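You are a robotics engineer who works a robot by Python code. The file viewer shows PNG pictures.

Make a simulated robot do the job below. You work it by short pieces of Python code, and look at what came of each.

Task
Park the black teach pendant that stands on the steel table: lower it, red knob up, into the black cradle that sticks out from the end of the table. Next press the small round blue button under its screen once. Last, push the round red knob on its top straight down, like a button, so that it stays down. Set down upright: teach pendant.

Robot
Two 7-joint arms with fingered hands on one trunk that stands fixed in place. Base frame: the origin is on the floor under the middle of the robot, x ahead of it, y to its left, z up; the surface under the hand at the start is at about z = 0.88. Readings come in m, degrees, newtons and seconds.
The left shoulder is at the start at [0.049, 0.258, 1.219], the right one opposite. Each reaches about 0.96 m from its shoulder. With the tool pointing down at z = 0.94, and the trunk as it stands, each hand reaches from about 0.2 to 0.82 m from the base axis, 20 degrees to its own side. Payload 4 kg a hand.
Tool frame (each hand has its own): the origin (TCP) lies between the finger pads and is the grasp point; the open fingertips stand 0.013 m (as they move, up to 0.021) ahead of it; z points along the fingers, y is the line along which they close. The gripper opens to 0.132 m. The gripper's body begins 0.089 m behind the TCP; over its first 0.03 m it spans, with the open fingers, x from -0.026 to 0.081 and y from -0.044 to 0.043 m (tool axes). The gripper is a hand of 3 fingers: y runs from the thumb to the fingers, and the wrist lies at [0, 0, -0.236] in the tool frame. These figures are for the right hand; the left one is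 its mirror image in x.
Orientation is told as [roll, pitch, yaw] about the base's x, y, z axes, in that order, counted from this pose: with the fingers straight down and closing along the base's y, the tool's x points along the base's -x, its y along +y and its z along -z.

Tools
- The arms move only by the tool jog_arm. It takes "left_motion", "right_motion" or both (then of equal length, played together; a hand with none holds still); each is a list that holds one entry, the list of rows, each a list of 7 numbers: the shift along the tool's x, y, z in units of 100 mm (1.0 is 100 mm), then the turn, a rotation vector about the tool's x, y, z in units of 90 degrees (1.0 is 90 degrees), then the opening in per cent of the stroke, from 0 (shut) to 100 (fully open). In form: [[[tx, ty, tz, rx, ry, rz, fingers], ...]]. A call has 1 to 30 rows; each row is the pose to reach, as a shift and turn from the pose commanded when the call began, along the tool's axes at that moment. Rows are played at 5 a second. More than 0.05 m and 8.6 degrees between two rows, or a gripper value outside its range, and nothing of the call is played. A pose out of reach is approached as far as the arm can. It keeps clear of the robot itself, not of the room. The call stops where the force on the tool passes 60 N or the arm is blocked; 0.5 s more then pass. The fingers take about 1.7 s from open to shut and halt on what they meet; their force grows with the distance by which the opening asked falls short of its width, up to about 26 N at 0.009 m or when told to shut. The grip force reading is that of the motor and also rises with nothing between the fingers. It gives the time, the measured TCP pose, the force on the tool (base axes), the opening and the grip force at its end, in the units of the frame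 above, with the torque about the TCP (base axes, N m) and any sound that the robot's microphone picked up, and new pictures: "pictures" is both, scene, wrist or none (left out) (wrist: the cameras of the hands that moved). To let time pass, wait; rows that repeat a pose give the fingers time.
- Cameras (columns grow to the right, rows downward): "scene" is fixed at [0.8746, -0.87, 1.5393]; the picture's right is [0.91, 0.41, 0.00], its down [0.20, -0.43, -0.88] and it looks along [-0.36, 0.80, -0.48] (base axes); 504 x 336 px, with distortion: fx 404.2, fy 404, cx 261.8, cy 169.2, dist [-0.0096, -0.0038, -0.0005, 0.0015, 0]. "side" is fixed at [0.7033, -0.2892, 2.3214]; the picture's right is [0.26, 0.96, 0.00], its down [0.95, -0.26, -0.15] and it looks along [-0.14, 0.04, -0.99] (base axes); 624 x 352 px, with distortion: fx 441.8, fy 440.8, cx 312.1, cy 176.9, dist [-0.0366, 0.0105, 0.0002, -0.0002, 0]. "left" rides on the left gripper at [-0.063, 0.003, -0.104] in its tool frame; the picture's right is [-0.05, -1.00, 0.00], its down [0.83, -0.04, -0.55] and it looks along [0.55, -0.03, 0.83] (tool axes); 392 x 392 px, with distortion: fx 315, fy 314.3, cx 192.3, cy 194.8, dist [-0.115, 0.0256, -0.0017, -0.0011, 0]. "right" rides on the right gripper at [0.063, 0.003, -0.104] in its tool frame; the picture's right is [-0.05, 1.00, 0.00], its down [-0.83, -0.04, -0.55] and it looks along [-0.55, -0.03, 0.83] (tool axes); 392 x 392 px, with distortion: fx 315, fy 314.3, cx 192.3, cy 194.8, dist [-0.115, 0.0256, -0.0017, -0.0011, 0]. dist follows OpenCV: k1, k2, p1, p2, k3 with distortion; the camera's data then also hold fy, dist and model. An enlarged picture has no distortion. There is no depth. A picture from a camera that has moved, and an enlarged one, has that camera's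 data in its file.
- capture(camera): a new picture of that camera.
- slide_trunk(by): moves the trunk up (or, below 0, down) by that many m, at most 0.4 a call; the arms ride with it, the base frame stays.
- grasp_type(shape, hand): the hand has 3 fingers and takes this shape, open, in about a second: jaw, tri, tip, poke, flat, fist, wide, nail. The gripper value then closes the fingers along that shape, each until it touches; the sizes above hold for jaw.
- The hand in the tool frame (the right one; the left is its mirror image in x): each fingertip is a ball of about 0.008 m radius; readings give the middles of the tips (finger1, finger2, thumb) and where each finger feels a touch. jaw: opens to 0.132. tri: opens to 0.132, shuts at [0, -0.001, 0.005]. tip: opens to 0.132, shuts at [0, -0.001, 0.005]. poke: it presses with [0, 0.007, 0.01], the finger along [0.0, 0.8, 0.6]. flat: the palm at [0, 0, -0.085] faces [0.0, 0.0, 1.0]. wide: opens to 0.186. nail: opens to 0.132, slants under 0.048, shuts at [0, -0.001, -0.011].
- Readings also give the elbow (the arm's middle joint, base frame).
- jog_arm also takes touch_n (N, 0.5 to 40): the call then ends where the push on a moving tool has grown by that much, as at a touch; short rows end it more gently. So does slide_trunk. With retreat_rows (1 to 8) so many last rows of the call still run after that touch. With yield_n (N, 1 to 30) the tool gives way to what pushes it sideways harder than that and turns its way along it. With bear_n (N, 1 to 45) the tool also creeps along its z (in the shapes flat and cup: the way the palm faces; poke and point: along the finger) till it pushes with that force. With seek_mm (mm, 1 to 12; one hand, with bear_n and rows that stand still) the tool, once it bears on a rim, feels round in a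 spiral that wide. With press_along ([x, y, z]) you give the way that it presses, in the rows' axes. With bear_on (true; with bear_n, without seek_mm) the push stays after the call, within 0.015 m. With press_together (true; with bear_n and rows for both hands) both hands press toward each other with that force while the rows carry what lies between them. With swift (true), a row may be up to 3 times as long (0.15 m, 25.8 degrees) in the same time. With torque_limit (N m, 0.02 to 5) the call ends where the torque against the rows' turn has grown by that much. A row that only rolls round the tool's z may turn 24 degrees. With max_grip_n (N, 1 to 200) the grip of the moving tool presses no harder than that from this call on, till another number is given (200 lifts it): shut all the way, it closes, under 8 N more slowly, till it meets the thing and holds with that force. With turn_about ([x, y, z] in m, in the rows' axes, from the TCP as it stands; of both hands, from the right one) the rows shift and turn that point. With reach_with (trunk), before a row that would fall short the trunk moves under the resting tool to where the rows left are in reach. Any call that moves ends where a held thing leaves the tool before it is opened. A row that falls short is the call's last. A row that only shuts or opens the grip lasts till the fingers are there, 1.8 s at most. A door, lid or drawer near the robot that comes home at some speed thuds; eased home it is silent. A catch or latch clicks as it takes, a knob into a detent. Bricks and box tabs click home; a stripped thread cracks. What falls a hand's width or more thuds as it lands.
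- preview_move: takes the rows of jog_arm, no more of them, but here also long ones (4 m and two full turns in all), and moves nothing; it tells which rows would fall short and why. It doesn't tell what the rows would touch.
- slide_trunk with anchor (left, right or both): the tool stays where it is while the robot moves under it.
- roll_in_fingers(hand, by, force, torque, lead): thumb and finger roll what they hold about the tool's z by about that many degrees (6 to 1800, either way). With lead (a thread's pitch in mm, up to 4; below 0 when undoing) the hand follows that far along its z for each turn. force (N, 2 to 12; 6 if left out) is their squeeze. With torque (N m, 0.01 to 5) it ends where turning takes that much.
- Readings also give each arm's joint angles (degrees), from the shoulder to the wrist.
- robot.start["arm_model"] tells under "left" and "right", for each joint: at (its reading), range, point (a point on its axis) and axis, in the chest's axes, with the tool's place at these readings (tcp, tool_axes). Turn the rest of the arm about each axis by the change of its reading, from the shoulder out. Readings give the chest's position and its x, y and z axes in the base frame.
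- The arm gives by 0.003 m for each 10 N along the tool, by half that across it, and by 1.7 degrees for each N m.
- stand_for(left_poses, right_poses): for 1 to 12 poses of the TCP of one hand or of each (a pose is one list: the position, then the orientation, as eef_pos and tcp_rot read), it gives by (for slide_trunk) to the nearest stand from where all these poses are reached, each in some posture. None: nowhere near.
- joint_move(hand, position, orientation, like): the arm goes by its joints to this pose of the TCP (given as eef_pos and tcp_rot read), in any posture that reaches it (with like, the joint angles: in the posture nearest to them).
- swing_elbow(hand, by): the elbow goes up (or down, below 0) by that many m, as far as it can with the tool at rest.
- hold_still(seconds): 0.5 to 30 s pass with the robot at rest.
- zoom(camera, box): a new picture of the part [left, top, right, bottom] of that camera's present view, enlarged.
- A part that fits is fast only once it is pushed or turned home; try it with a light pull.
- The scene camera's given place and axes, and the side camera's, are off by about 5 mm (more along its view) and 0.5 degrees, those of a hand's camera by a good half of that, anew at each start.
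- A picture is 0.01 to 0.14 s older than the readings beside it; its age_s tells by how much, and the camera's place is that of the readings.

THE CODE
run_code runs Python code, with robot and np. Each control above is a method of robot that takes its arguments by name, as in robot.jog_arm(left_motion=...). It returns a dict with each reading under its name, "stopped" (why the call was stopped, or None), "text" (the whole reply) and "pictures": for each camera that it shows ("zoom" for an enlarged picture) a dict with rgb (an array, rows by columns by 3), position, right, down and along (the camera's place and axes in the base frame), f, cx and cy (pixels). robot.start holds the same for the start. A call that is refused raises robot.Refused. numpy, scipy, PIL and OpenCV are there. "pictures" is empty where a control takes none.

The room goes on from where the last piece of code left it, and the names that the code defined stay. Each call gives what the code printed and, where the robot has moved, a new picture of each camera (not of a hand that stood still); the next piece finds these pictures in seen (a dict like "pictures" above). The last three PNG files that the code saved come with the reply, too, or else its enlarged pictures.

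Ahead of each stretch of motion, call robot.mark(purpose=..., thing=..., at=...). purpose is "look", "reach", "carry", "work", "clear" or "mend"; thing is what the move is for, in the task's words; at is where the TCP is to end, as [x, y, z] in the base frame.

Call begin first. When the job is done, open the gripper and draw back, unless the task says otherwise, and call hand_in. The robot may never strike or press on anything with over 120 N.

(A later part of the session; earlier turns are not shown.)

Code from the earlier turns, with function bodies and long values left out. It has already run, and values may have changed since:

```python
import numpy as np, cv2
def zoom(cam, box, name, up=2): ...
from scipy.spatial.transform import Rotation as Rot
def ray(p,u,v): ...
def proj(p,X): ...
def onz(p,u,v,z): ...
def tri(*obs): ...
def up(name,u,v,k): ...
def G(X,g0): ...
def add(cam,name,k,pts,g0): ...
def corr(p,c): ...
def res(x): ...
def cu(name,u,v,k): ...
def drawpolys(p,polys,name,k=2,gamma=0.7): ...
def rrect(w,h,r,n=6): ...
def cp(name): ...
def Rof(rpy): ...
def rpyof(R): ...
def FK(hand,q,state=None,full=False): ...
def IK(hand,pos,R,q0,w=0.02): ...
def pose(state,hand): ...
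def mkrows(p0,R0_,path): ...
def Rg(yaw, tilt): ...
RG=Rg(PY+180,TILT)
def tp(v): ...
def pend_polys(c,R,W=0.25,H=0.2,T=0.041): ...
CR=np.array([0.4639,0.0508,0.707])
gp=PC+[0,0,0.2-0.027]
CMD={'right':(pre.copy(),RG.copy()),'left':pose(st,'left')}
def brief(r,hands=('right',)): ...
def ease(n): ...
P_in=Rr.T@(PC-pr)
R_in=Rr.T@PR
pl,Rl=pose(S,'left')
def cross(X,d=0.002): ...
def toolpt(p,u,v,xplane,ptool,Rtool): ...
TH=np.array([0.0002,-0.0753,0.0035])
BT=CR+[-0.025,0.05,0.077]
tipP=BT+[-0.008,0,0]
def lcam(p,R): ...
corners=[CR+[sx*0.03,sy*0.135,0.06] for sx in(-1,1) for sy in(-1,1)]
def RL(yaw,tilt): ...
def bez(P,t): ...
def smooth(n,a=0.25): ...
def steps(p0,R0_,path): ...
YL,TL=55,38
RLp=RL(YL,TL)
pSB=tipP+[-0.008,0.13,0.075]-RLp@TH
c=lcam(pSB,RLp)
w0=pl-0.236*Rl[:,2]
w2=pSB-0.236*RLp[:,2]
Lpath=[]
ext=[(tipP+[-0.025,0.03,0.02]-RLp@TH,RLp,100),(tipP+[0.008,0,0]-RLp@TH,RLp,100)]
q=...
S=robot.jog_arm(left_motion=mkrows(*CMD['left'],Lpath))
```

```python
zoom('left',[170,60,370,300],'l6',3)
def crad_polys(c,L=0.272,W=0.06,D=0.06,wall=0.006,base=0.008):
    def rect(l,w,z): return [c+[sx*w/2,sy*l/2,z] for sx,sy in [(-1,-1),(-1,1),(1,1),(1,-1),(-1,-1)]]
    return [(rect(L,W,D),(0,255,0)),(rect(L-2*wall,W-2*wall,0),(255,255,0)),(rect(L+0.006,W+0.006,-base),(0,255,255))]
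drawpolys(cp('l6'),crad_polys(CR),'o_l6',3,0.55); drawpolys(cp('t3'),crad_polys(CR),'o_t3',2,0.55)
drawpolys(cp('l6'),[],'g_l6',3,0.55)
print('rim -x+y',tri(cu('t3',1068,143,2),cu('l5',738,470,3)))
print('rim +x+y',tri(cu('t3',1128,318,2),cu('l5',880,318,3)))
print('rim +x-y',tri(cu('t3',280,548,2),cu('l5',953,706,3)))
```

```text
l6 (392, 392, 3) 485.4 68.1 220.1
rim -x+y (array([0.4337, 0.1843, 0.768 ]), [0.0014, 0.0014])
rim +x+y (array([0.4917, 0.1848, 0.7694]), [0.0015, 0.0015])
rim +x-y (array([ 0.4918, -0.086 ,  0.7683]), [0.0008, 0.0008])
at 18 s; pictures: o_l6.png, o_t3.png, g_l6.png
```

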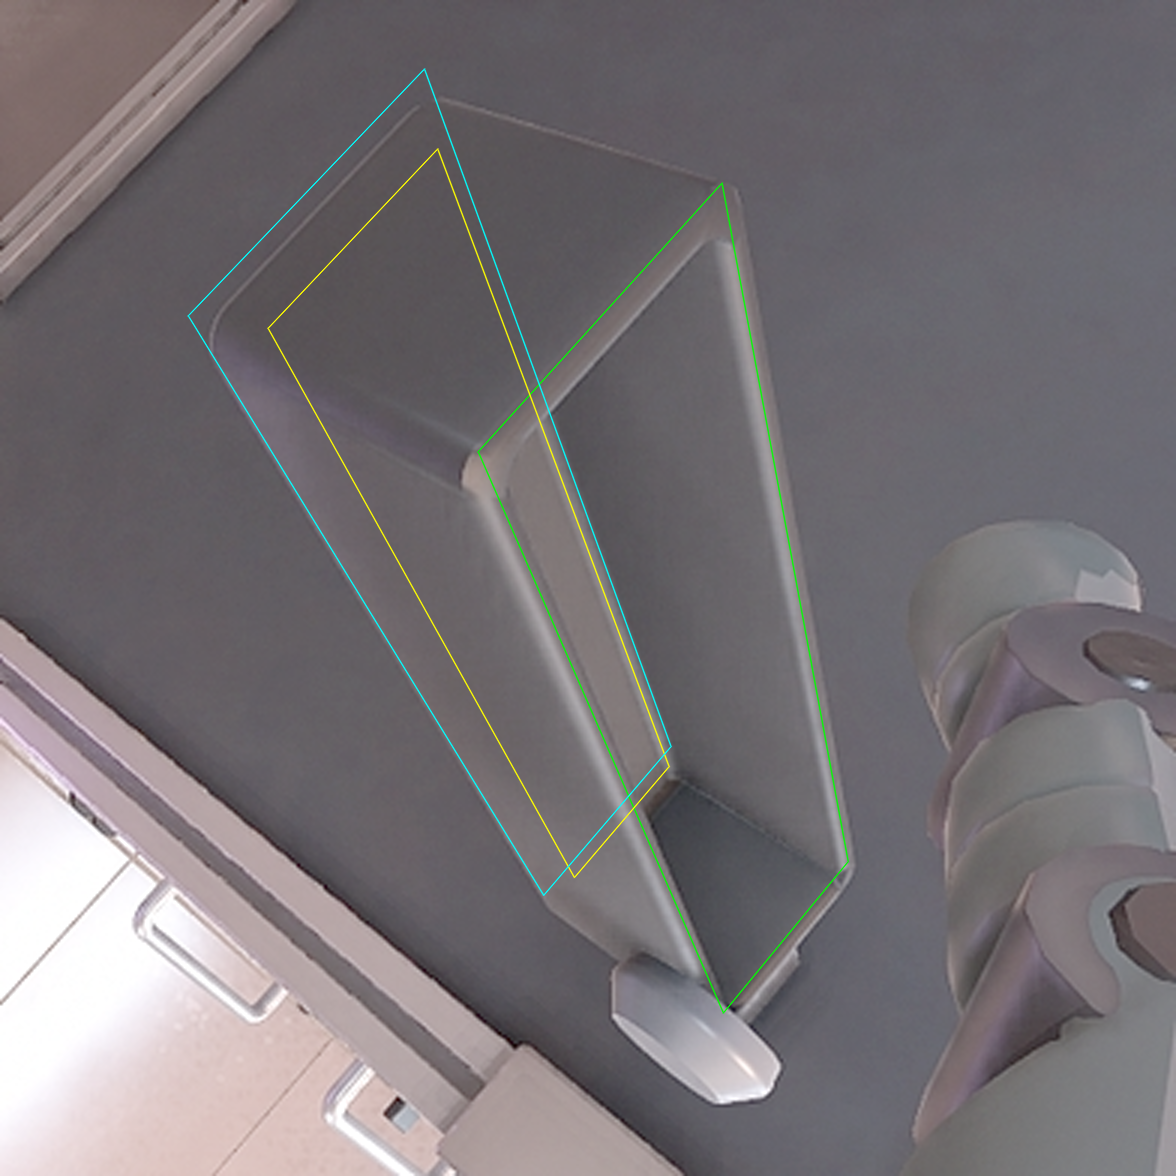

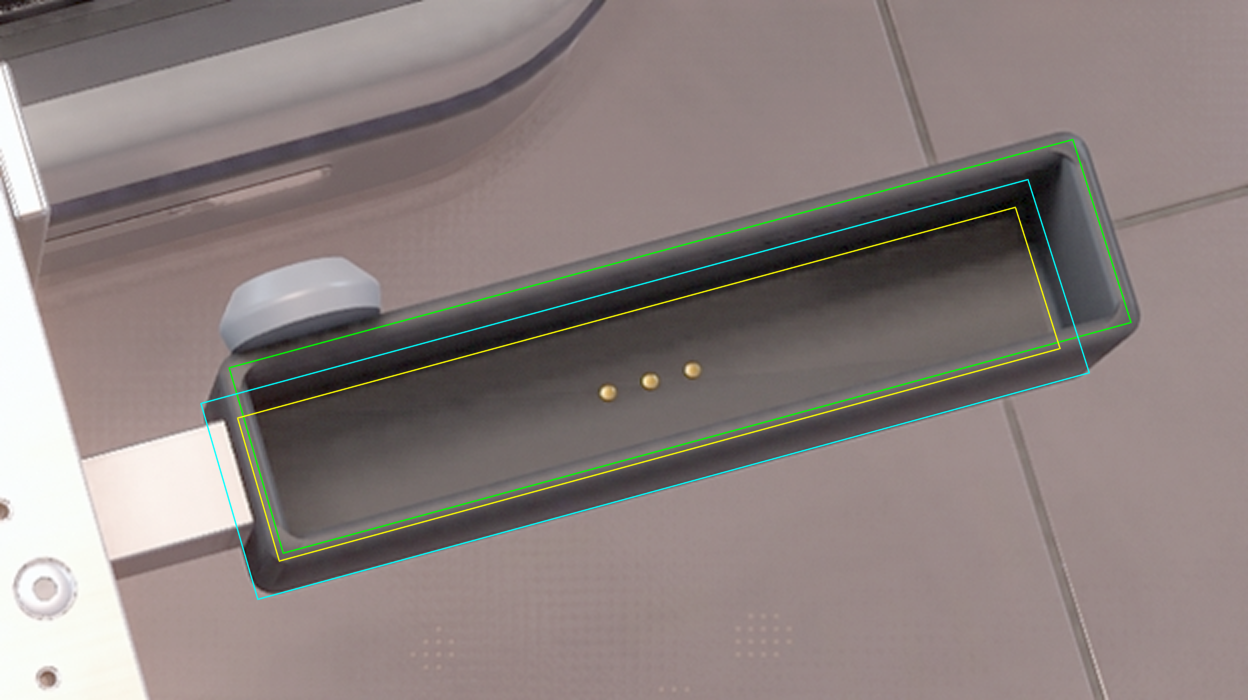

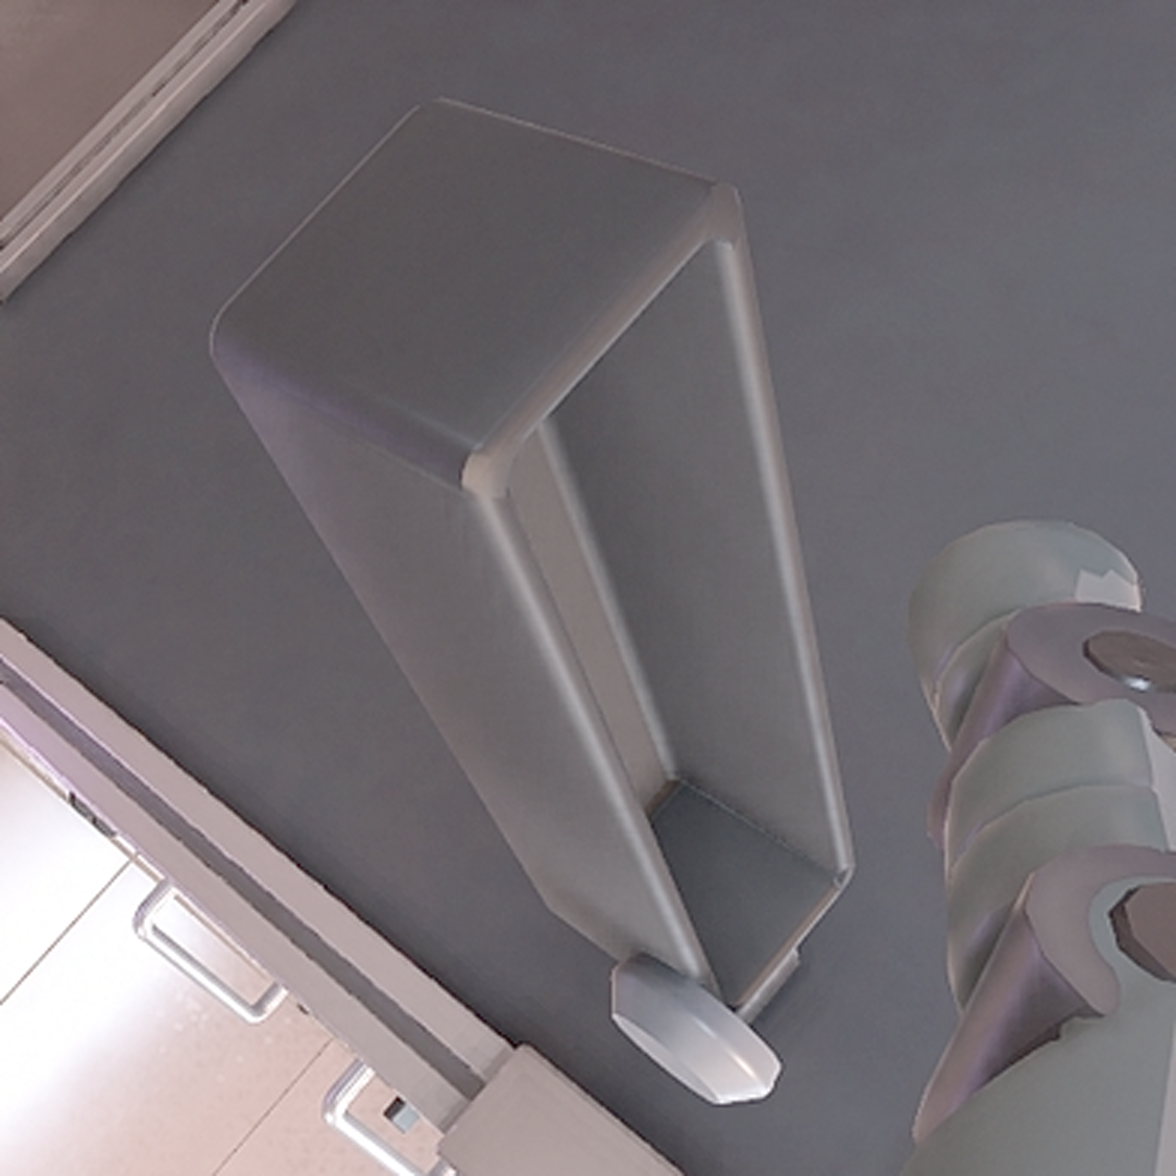

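```python
CR=np.array([0.4635,0.0505,0.711])
def Rz(a): return Rot.from_euler('z',a,degrees=True).as_matrix()
lift=gp+[-0.004,0.002,0.045]
RCm=Rz(-110.7)@RG
hov=CR+[0,0,0.173+0.058+0.022]
def carry(p0,n=22):
    path=[]
    for e in smooth(n):
        p=bez([p0,p0+[-0.10,0.09,0.025],hov+[0.0,0.0,0.17],hov+[0,0,0.16],hov],e)
        a=min(1,e/0.8); a=a*a*(3-2*a)*0.35+a*0.65
        path.append((p,Rz(-110.7*a)@RG,0))
    return path
Cp=carry(lift); print(steps(lift,RG,Cp))
for p,R,_ in Cp:
    Rp=R@R_in; c=p+R@P_in
    print(p.round(3),(c+Rp@[0.125,0,0]).round(3),(c+Rp@[-0.125,0,0]).round(3))
print(robot.preview_move(right_motion=mkrows(*CMD['right'],[(lift,RG,0)]+Cp+[(CR+[0,0,0.17],RCm,0)]))['text'])
robot.mark(purpose='carry',thing='teach pendant',at=[float(a) for a in CR+[0,0,0.173]])
S=robot.jog_arm(right_motion=mkrows(*CMD['right'],[(gp+(lift-gp)*e,RG,0) for e in [0.1,0.35,0.7,1.0]])); CMD['right']=(lift.copy(),RG.copy())
brief(S); print(S.get('right_touch'),S['right_fingertips'])
zoom('scene',[255,150,415,325],'s7',2)
pr,Rr=pose(S,'right'); drawpolys(cp('s7'),pend_polys(pr+Rr@P_in,Rr@R_in),'s7',2)
```

```text
[np.float64(0.042691198673304134), np.float64(9.816157921567171)]
[ 0.745 -0.251  1.097] [ 0.864 -0.206  0.926] [ 0.63  -0.293  0.925]
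[ 0.738 -0.244  1.098] [ 0.859 -0.203  0.927] [ 0.622 -0.284  0.926]
[ 0.726 -0.233  1.101] [ 0.849 -0.198  0.93 ] [ 0.608 -0.267  0.929]
[ 0.709 -0.216  1.104] [ 0.834 -0.191  0.933] [ 0.589 -0.241  0.932]
[ 0.685 -0.193  1.108] [ 0.812 -0.18   0.937] [ 0.563 -0.204  0.936]
[ 0.656 -0.162  1.112] [ 0.783 -0.169  0.942] [ 0.534 -0.156  0.941]
[ 0.627 -0.131  1.116] [ 0.751 -0.157  0.945] [ 0.507 -0.106  0.944]
[ 0.599 -0.101  1.118] [ 0.717 -0.147  0.947] [ 0.485 -0.056  0.946]
[ 0.572 -0.072  1.119] [ 0.681 -0.138  0.948] [ 0.467 -0.008  0.947]
[ 0.548 -0.045  1.118] [ 0.645 -0.129  0.947] [0.456 0.035 0.946]
[ 0.527 -0.022  1.115] [ 0.608 -0.12   0.944] [0.449 0.073 0.944]
[ 0.509 -0.001  1.11 ] [ 0.573 -0.112  0.939] [0.448 0.105 0.939]
[0.494 0.015 1.103] [ 0.54  -0.103  0.932] [0.45  0.13  0.931]
[0.483 0.029 1.092] [ 0.512 -0.095  0.921] [0.455 0.148 0.92 ]
[0.474 0.038 1.077] [ 0.487 -0.088  0.907] [0.462 0.16  0.906]
[0.468 0.045 1.059] [ 0.469 -0.083  0.888] [0.468 0.167 0.887]
[0.465 0.048 1.036] [ 0.466 -0.079  0.865] [0.465 0.171 0.864]
[0.464 0.05  1.014] [ 0.464 -0.077  0.843] [0.464 0.173 0.842]
[0.464 0.05  0.994] [ 0.464 -0.077  0.823] [0.463 0.173 0.822]
[0.464 0.05  0.978] [ 0.464 -0.077  0.807] [0.463 0.173 0.806]
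[0.464 0.05  0.967] [ 0.464 -0.077  0.797] [0.463 0.173 0.796]
[0.464 0.05  0.964] [ 0.464 -0.077  0.793] [0.463 0.173 0.792]
every row is in reach
right fingertips at the last pose, as now bent (base frame): [[0.437, 0.037, 0.88], [0.437, 0.06, 0.872], [0.49, 0.049, 0.878]]
stopped: None clock 19.4
right [0.7465, -0.2519, 1.0963] [0.1, 19.7, -159.5] F [-0.5, -0.1, -10.9] T [0.0, -0.04, -0.02] open 0.0374 26.1 [105.9, 37.5, -92.0, 57.7, -85.6, 77.4, -90.3]
[[0.0112, 0.0212, 0.0061], [-0.012, 0.0212, 0.005], [-0.001, -0.0211, 0.0036]] [[0.0118, 0.0262, 0.0046], [-0.0116, 0.0258, 0.0047], [-0.0004, -0.0277, 0.0037]]
s7 (332, 504, 3) 764.0 113.5 36.3
at 19 s; pictures: scene, right, side, s7.png
```

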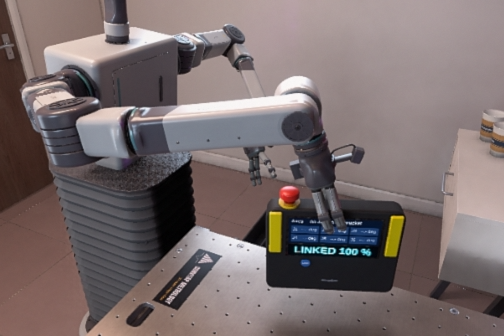

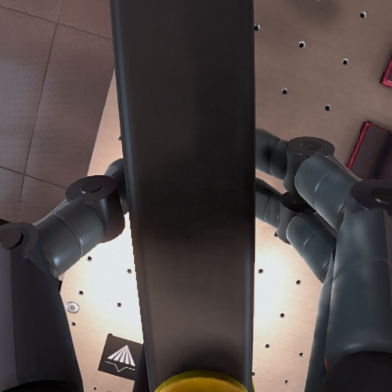

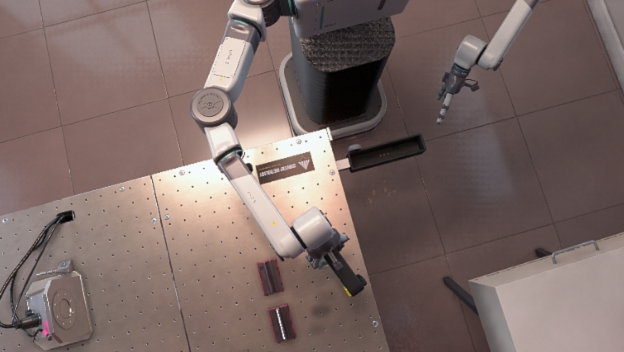

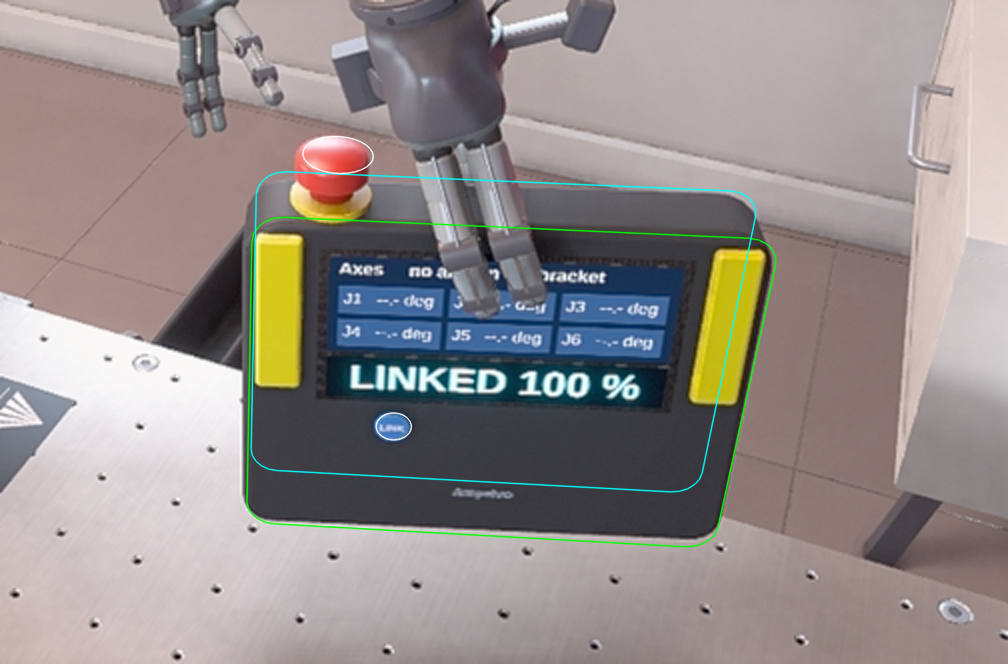

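```python
RCm=Rz(-90)@R_in.T
seat=CR-RCm@P_in; print(seat,rpyof(RCm))
hov=seat+[0,0,0.058+0.018]
dR=Rot.from_matrix(RCm@RG.T).as_rotvec()
Cp=[]
for e in smooth(27):
    p=bez([lift,lift+[-0.10,0.09,0.025],hov+[0.0,0.0,0.17],hov+[0,0,0.16],hov],e)
    a=min(1,e/0.8); a=a*a*(3-2*a)*0.35+a*0.65
    Cp.append((p,Rot.from_rotvec(dR*a).as_matrix()@RG,0))
print(steps(lift,RG,Cp))
S=robot.jog_arm(right_motion=mkrows(*CMD['right'],Cp)); CMD['right']=(hov.copy(),RCm.copy())
brief(S,('right','left')); print(S.get('right_touch'),S['right_fingertips'])
zoom('left',[170,60,392,320],'l7',3); zoom('side',[330,112,434,182],'t8',2)
pr,Rr=pose(S,'right'); print(pr+Rr@P_in,Rot.from_matrix(Rr@R_in).as_euler('xyz',degrees=True))
drawpolys(cp('l7'),pend_polys(pr+Rr@P_in,Rr@R_in)+crad_polys(CR,D=0.058)[:1],'o_l7',3,0.55); drawpolys(cp('l7'),[],'l7',3,0.55)
drawpolys(cp('t8'),pend_polys(pr+Rr@P_in,Rr@R_in)+crad_polys(CR,D=0.058)[:1],'t8',2,0.55)
```

```text
[0.4634 0.0522 0.8823] [ 0.  19.8 89.9]
[np.float64(0.035039768505301286), np.float64(8.028164326211206)]
stopped: None clock 25.7
right [0.4631, 0.0524, 0.9572] [0.1, 19.7, 90.1] F [0.4, 0.2, -11.3] T [-0.01, -0.04, 0.02] open 0.0373 26.3 [106.4, -0.5, -107.9, 75.3, -81.2, 94.2, 72.9]
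left [0.3729, 0.268, 0.8164] [-37.9, 0.0, 54.9] F [0.2, 0.0, -0.5] T [0.01, -0.01, 0.02] open 0.1306 0.0 [76.5, 92.6, -108.5, 131.8, -133.4, 25.2, 23.4]
[[0.0122, 0.0199, 0.0049], [-0.0112, 0.0205, 0.0048], [0.0001, -0.0224, 0.0034]] [[0.0118, 0.0252, 0.0052], [-0.0122, 0.0253, 0.0049], [-0.0004, -0.0277, 0.0037]]
l7 (392, 392, 3) 442.5 81.2 202.5
t8 (350, 624, 3) 2196.9 -36.9 324.6
[0.4629 0.051  0.7859] [ -0.094    0.1001 -89.8339]
at 26 s; pictures: scene, right, side, o_l7.png, l7.png, t8.png
```

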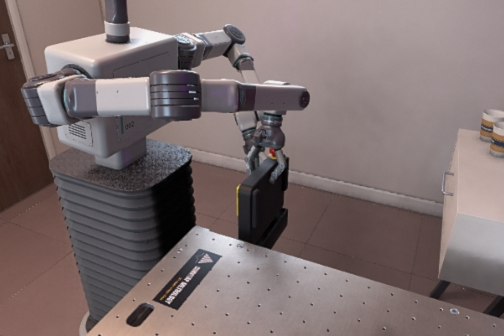

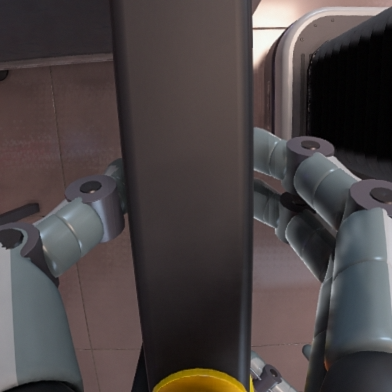

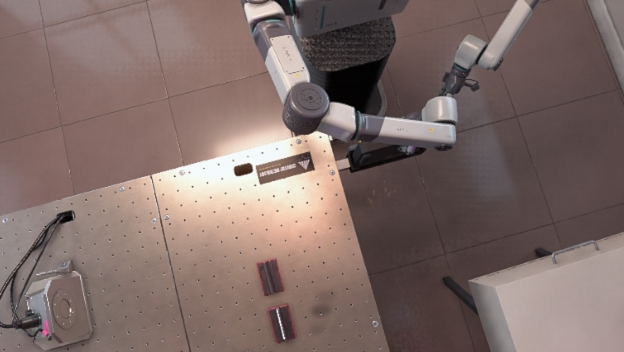

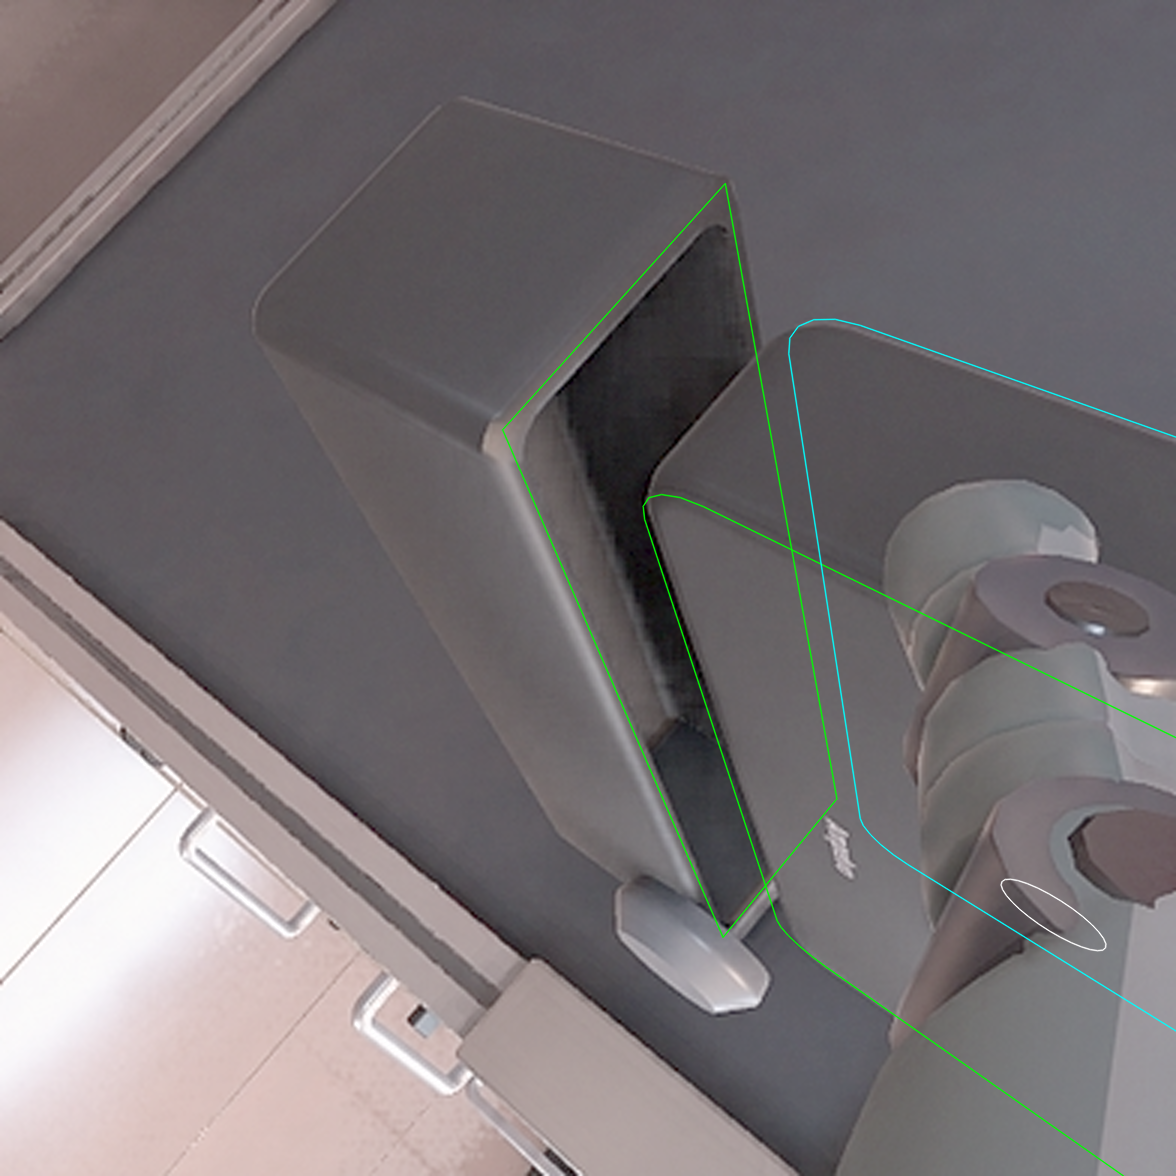

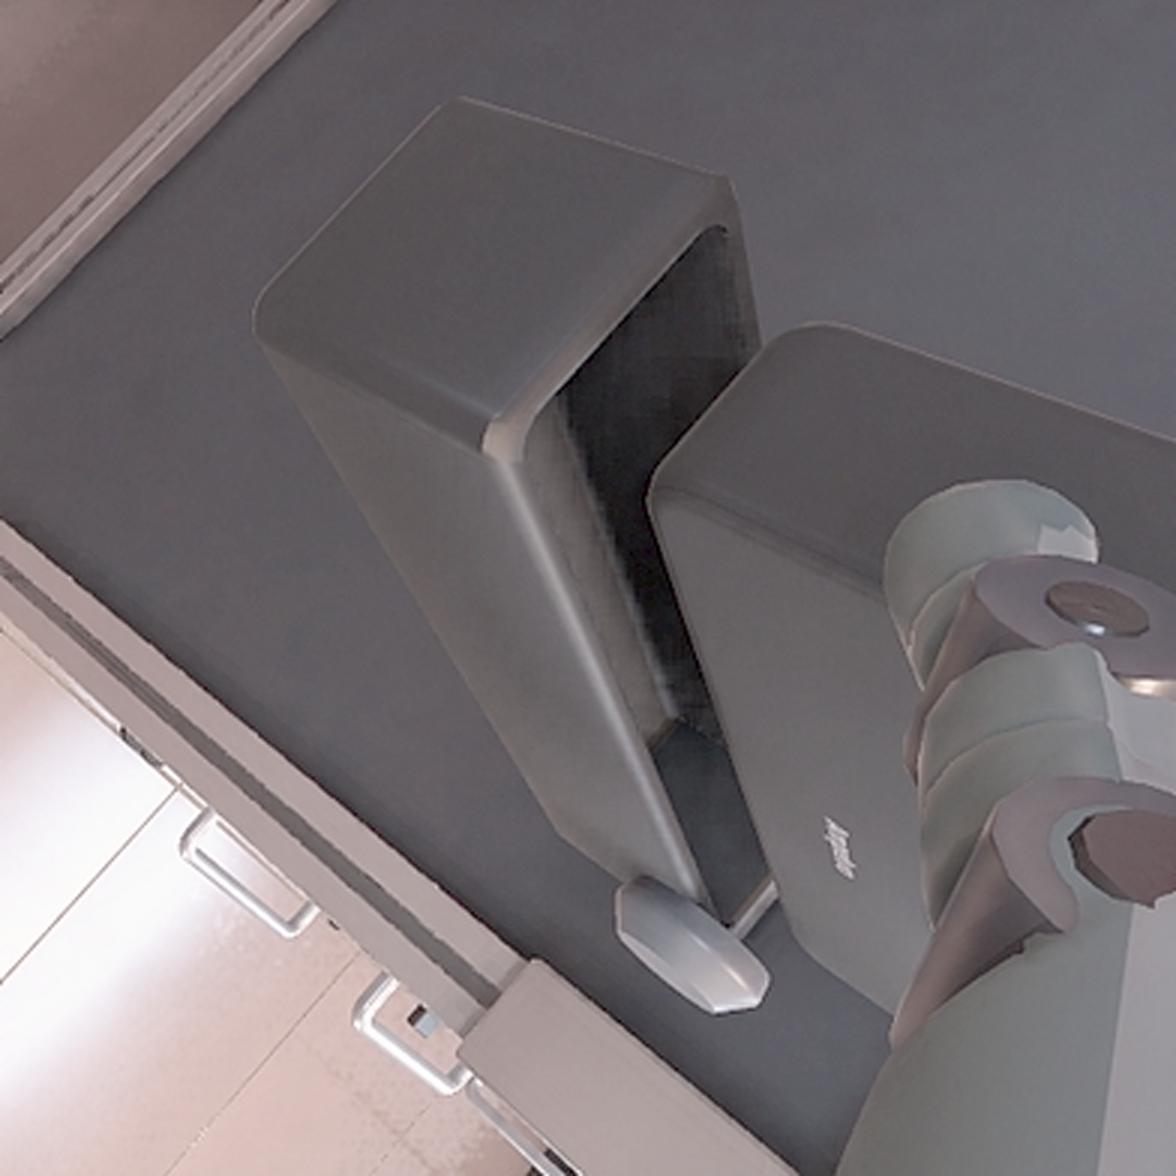

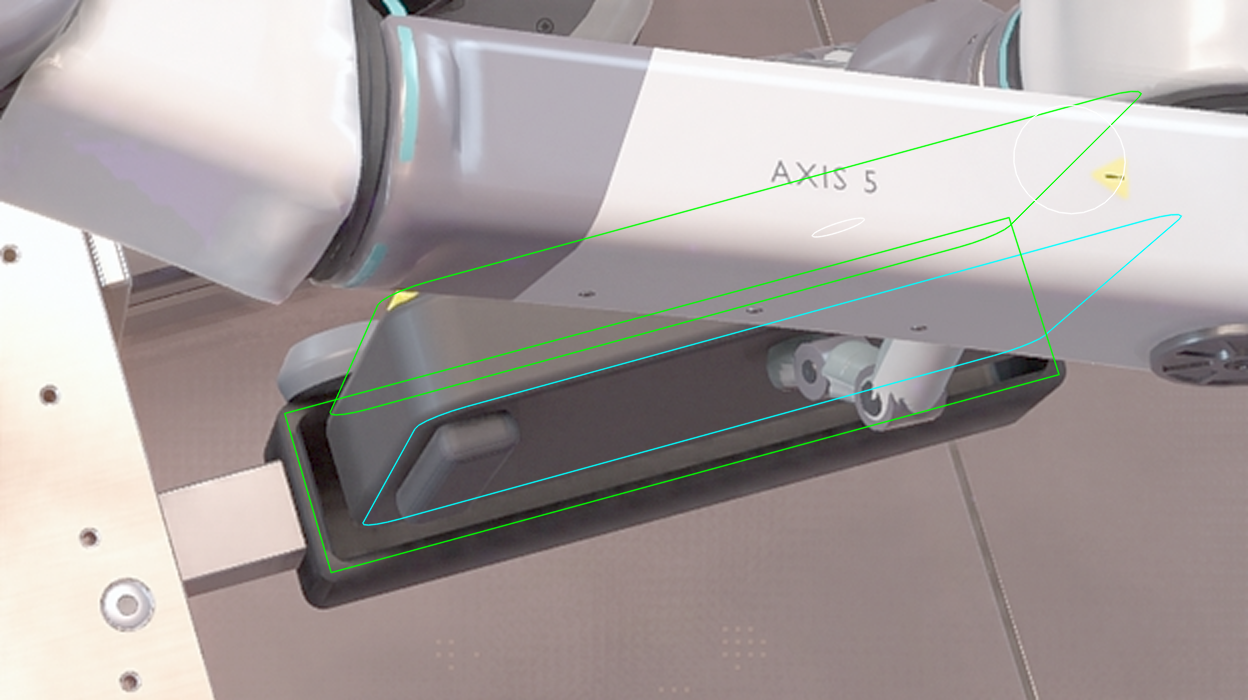

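```python
robot.mark(purpose='carry',thing='teach pendant',at=[float(a) for a in seat])
zs=list(np.arange(0.005,0.066,0.005))+list(np.arange(0.068,0.087,0.003))
path=[(hov+[0.0003,-0.0003,0]-[0,0,z],RCm,0) for z in zs]
S=robot.jog_arm(right_motion=mkrows(*CMD['right'],path),touch_n=8)
print(S['text'])
zoom('left',[170,60,392,320],'l8',3)
pr,Rr=pose(S,'right'); print(pr+Rr@P_in,Rot.from_matrix(Rr@R_in).as_euler('xyz',degrees=True))
drawpolys(cp('l8'),pend_polys(pr+Rr@P_in,Rr@R_in)+crad_polys(CR,D=0.058)[:1],'l8',3,0.55)
```

```text
clock: 30.2
left_eef_pos: [0.3728, 0.2679, 0.8164]
left_tcp_rot: [-37.9, 0.0, 54.9]
left_ft_force: [0.5, -0.6, -0.2]
left_ft_torque: [0.01, -0.02, 0.0]
left_opening: 0.1306
left_gripper_force: 0.1
left_shape: jaw
left_fingertips: [[-0.0121, 0.0744, 0.0051], [0.0125, 0.0744, 0.0052], [-0.0002, -0.0747, 0.0034]]
left_joint angles: [76.5, 92.5, -108.5, 131.8, -133.3, 25.1, 23.3]
left_elbow: [0.057, 0.6002, 1.2086]
right_eef_pos: [0.4633, 0.0517, 0.882]
right_tcp_rot: [0.2, 19.7, 90.1]
right_ft_force: [-1.1, -0.7, -7.4]
right_ft_torque: [0.03, 0.04, -0.01]
right_opening: 0.0373
right_gripper_force: 26.2
right_shape: jaw
right_fingertips: [[0.0118, 0.0252, 0.0052], [-0.0122, 0.0253, 0.0049], [-0.0004, -0.0277, 0.0037]]
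right_touch: [[0.0118, 0.0203, 0.005], [-0.0118, 0.0201, 0.0044], [-0.0003, -0.0214, 0.0043]]
right_joint angles: [99.9, -2.6, -112.1, 72.1, -85.1, 88.8, 73.1]
right_elbow: [0.3811, -0.2128, 1.2341]
right joints allow a turn about the tool's z of: [100.0, -240.0]
trunk travel left (down, up): [-0.256, 0.205]
chest position: [0.0112, 0.0034, 1.2281]
chest axes: [[0.9936, -0.0003, -0.1131], [0.0, 1.0, -0.0021], [0.1131, 0.002, 0.9936]]
stopped in row 20 (right hand): the force on the tool changed by as much as was asked; the commanded pose now lies on the row's line, as far along as the tool got
l8 (392, 392, 3) 442.5 81.2 202.5
[0.4628 0.0503 0.7107] [ -0.1881   0.1002 -89.8677]
at 30 s; pictures: scene, right, side, l8.png
```

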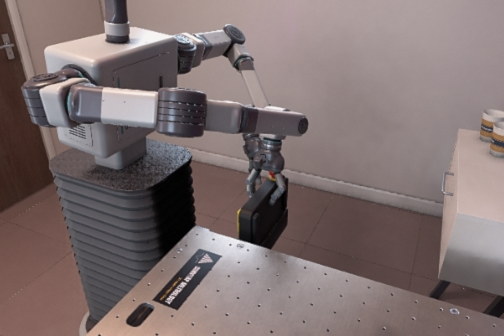

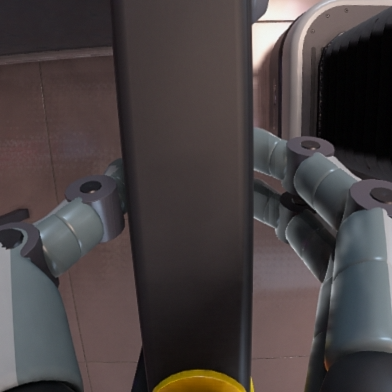

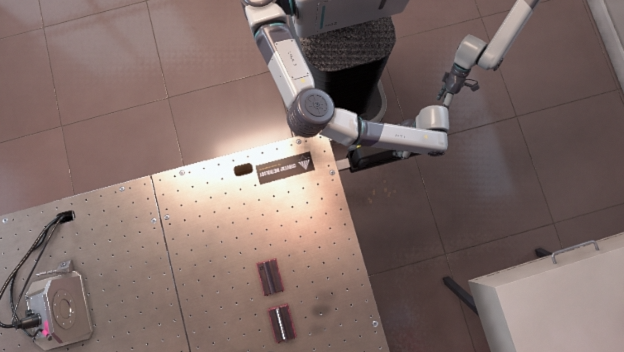

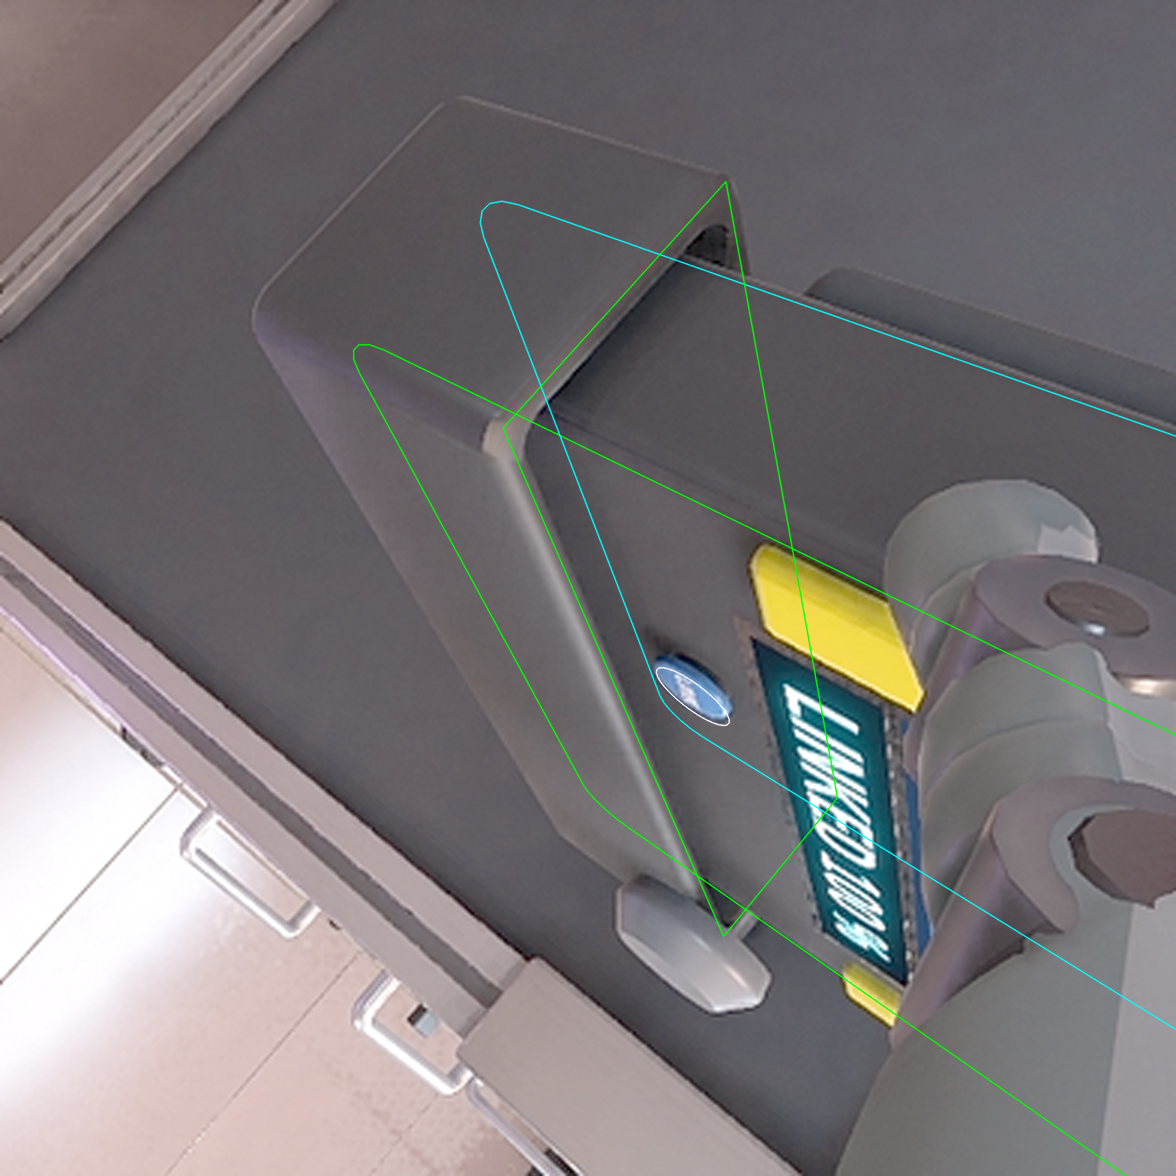

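```python
pr,Rr=pose(S,'right'); PD=pr+Rr@P_in
c0=pr.copy()
upP=c0+[0,0.005,0.095]
robot.mark(purpose='clear',thing='teach pendant',at=[float(a) for a in upP])
S=robot.jog_arm(right_motion=mkrows(c0,RCm,[(c0-[0,0,0.0008],RCm,30),(c0-[0,0,0.0008],RCm,55)]))
brief(S); print(S.get('right_touch'))
if S['stopped'] is None and S['right_opening']>0.06:
    c1=c0-[0,0,0.0008]
    S=robot.jog_arm(right_motion=mkrows(c1,RCm,[(c1+(upP-c1)*e,RCm,55) for e in ease(5)])); CMD['right']=(upP.copy(),RCm.copy())
    brief(S,('right','left'))
zoom('left',[170,60,392,320],'l9',3); zoom('scene',[215,150,315,260],'s9',2)
drawpolys(cp('l9'),pend_polys(PD,Rz(-90))[3:],'l9',3,0.55)
```

```text
stopped: None clock 31.5
right [0.465, 0.0521, 0.8807] [0.1, 19.7, 90.1] F [0.7, 0.9, -0.6] T [0.01, 0.02, -0.03] open 0.0718 0.0 [99.8, -2.7, -112.2, 71.9, -85.3, 88.7, 73.0]
None
stopped: None clock 32.9
right [0.4633, 0.0584, 0.9756] [0.1, 19.7, 90.1] F [-0.1, 0.5, 0.2] T [-0.03, -0.03, 0.02] open 0.0716 0.1 [107.2, -1.0, -106.4, 74.2, -80.7, 96.0, 72.3]
left [0.3726, 0.268, 0.8164] [-37.9, 0.0, 54.9] F [-0.4, 0.1, 0.6] T [0.0, -0.01, 0.03] open 0.1306 0.1 [76.5, 92.5, -108.5, 131.7, -133.3, 25.1, 23.3]
l9 (392, 392, 3) 442.5 81.2 202.5
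s9 (332, 504, 3) 1216.6 242.4 57.8
at 33 s; pictures: scene, right, side, s9.png, l9.png
```

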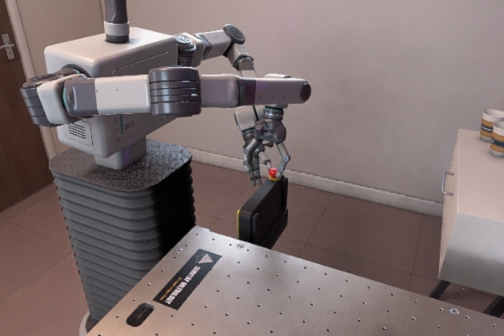

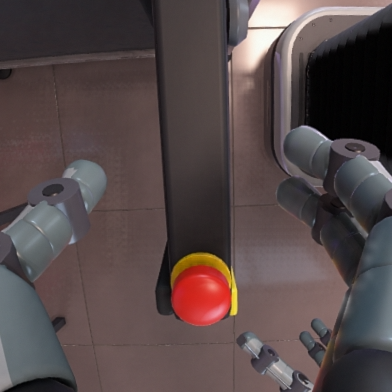

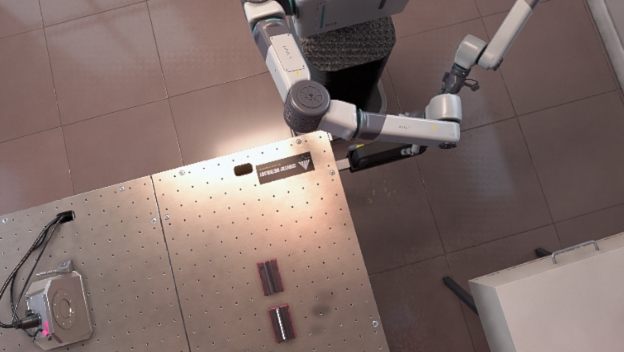

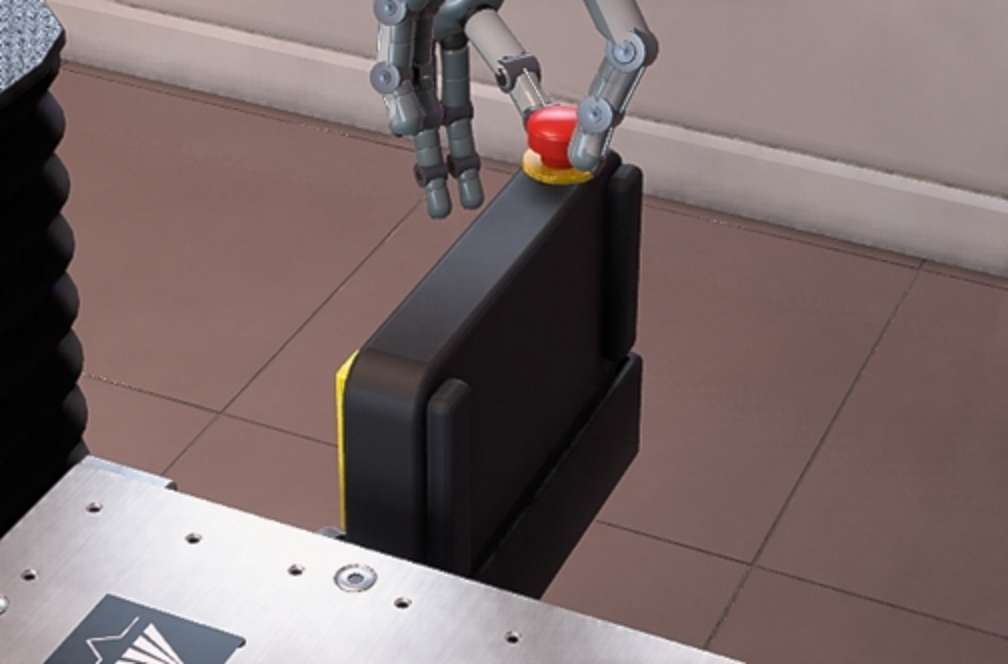

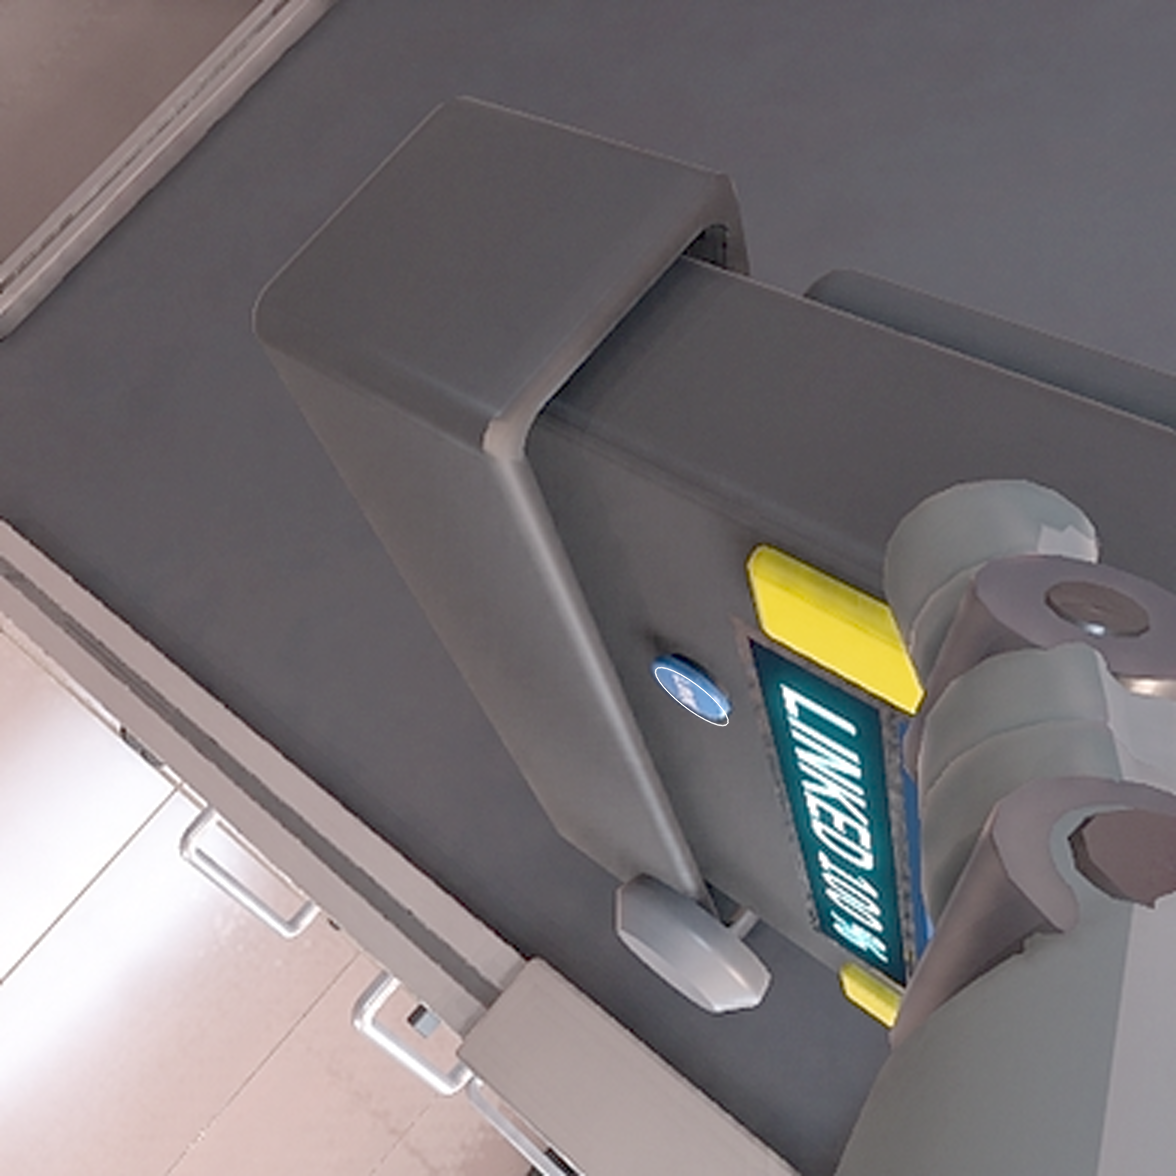

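```python
BT=np.array([0.4390,0.1003,0.7880])
TH=np.array(S['left_fingertips'][2])
t0=pSB+RLp@TH; t1=BT+[-0.008-0.010,0,0.0015]
path=[(bez([t0,t0+[-0.025,-0.04,-0.025],t1+[-0.022,0.025,0.012],t1],e)-RLp@TH,RLp,100) for e in smooth(10,0.35)]
print(steps(*CMD['left'],path))
print(robot.preview_move(left_motion=mkrows(*CMD['left'],path+[(t1+[0.035,0,0]-RLp@TH,RLp,100)]))['text'])
robot.mark(purpose='reach',thing='small round blue button',at=[float(a) for a in path[-1][0]])
S=robot.jog_arm(left_motion=mkrows(*CMD['left'],path)); CMD['left']=(path[-1][0].copy(),RLp.copy())
brief(S,('left',)); pl,Rl=pose(S,'left'); print('tip',pl+Rl@np.array(S['left_fingertips'][2]),t1)
zoom('left',[212,60,392,280],'l10',3)
tipc=pl+Rl@np.array(S['left_fingertips'][2])
drawpolys(cp('l10'),pend_polys(PD,Rz(-90))[3:]+[(cross(tipc),(0,255,0)),([tipc,tipc+[0.018,0,0]],(255,0,0))],'l10',3,0.55)
```

```text
[np.float64(0.02604843117166452), 0]
every row is in reach
left fingertips at the last pose, as now bent (base frame): [[0.366, 0.178, 0.699], [0.353, 0.158, 0.699], [0.455, 0.101, 0.791]]
stopped: None clock 35.3
left [0.3703, 0.1373, 0.749] [-37.9, 0.0, 54.9] F [-0.3, 0.2, -0.2] T [-0.02, 0.01, 0.03] open 0.1306 0.1 [57.3, 63.6, -96.1, 129.2, -164.3, 44.8, 57.0]
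tip [0.4203 0.1024 0.7922] [0.421  0.1003 0.7895]
l10 (392, 392, 3) 525.3 23.0 240.4
at 35 s; pictures: scene, left, side, l10.png
```

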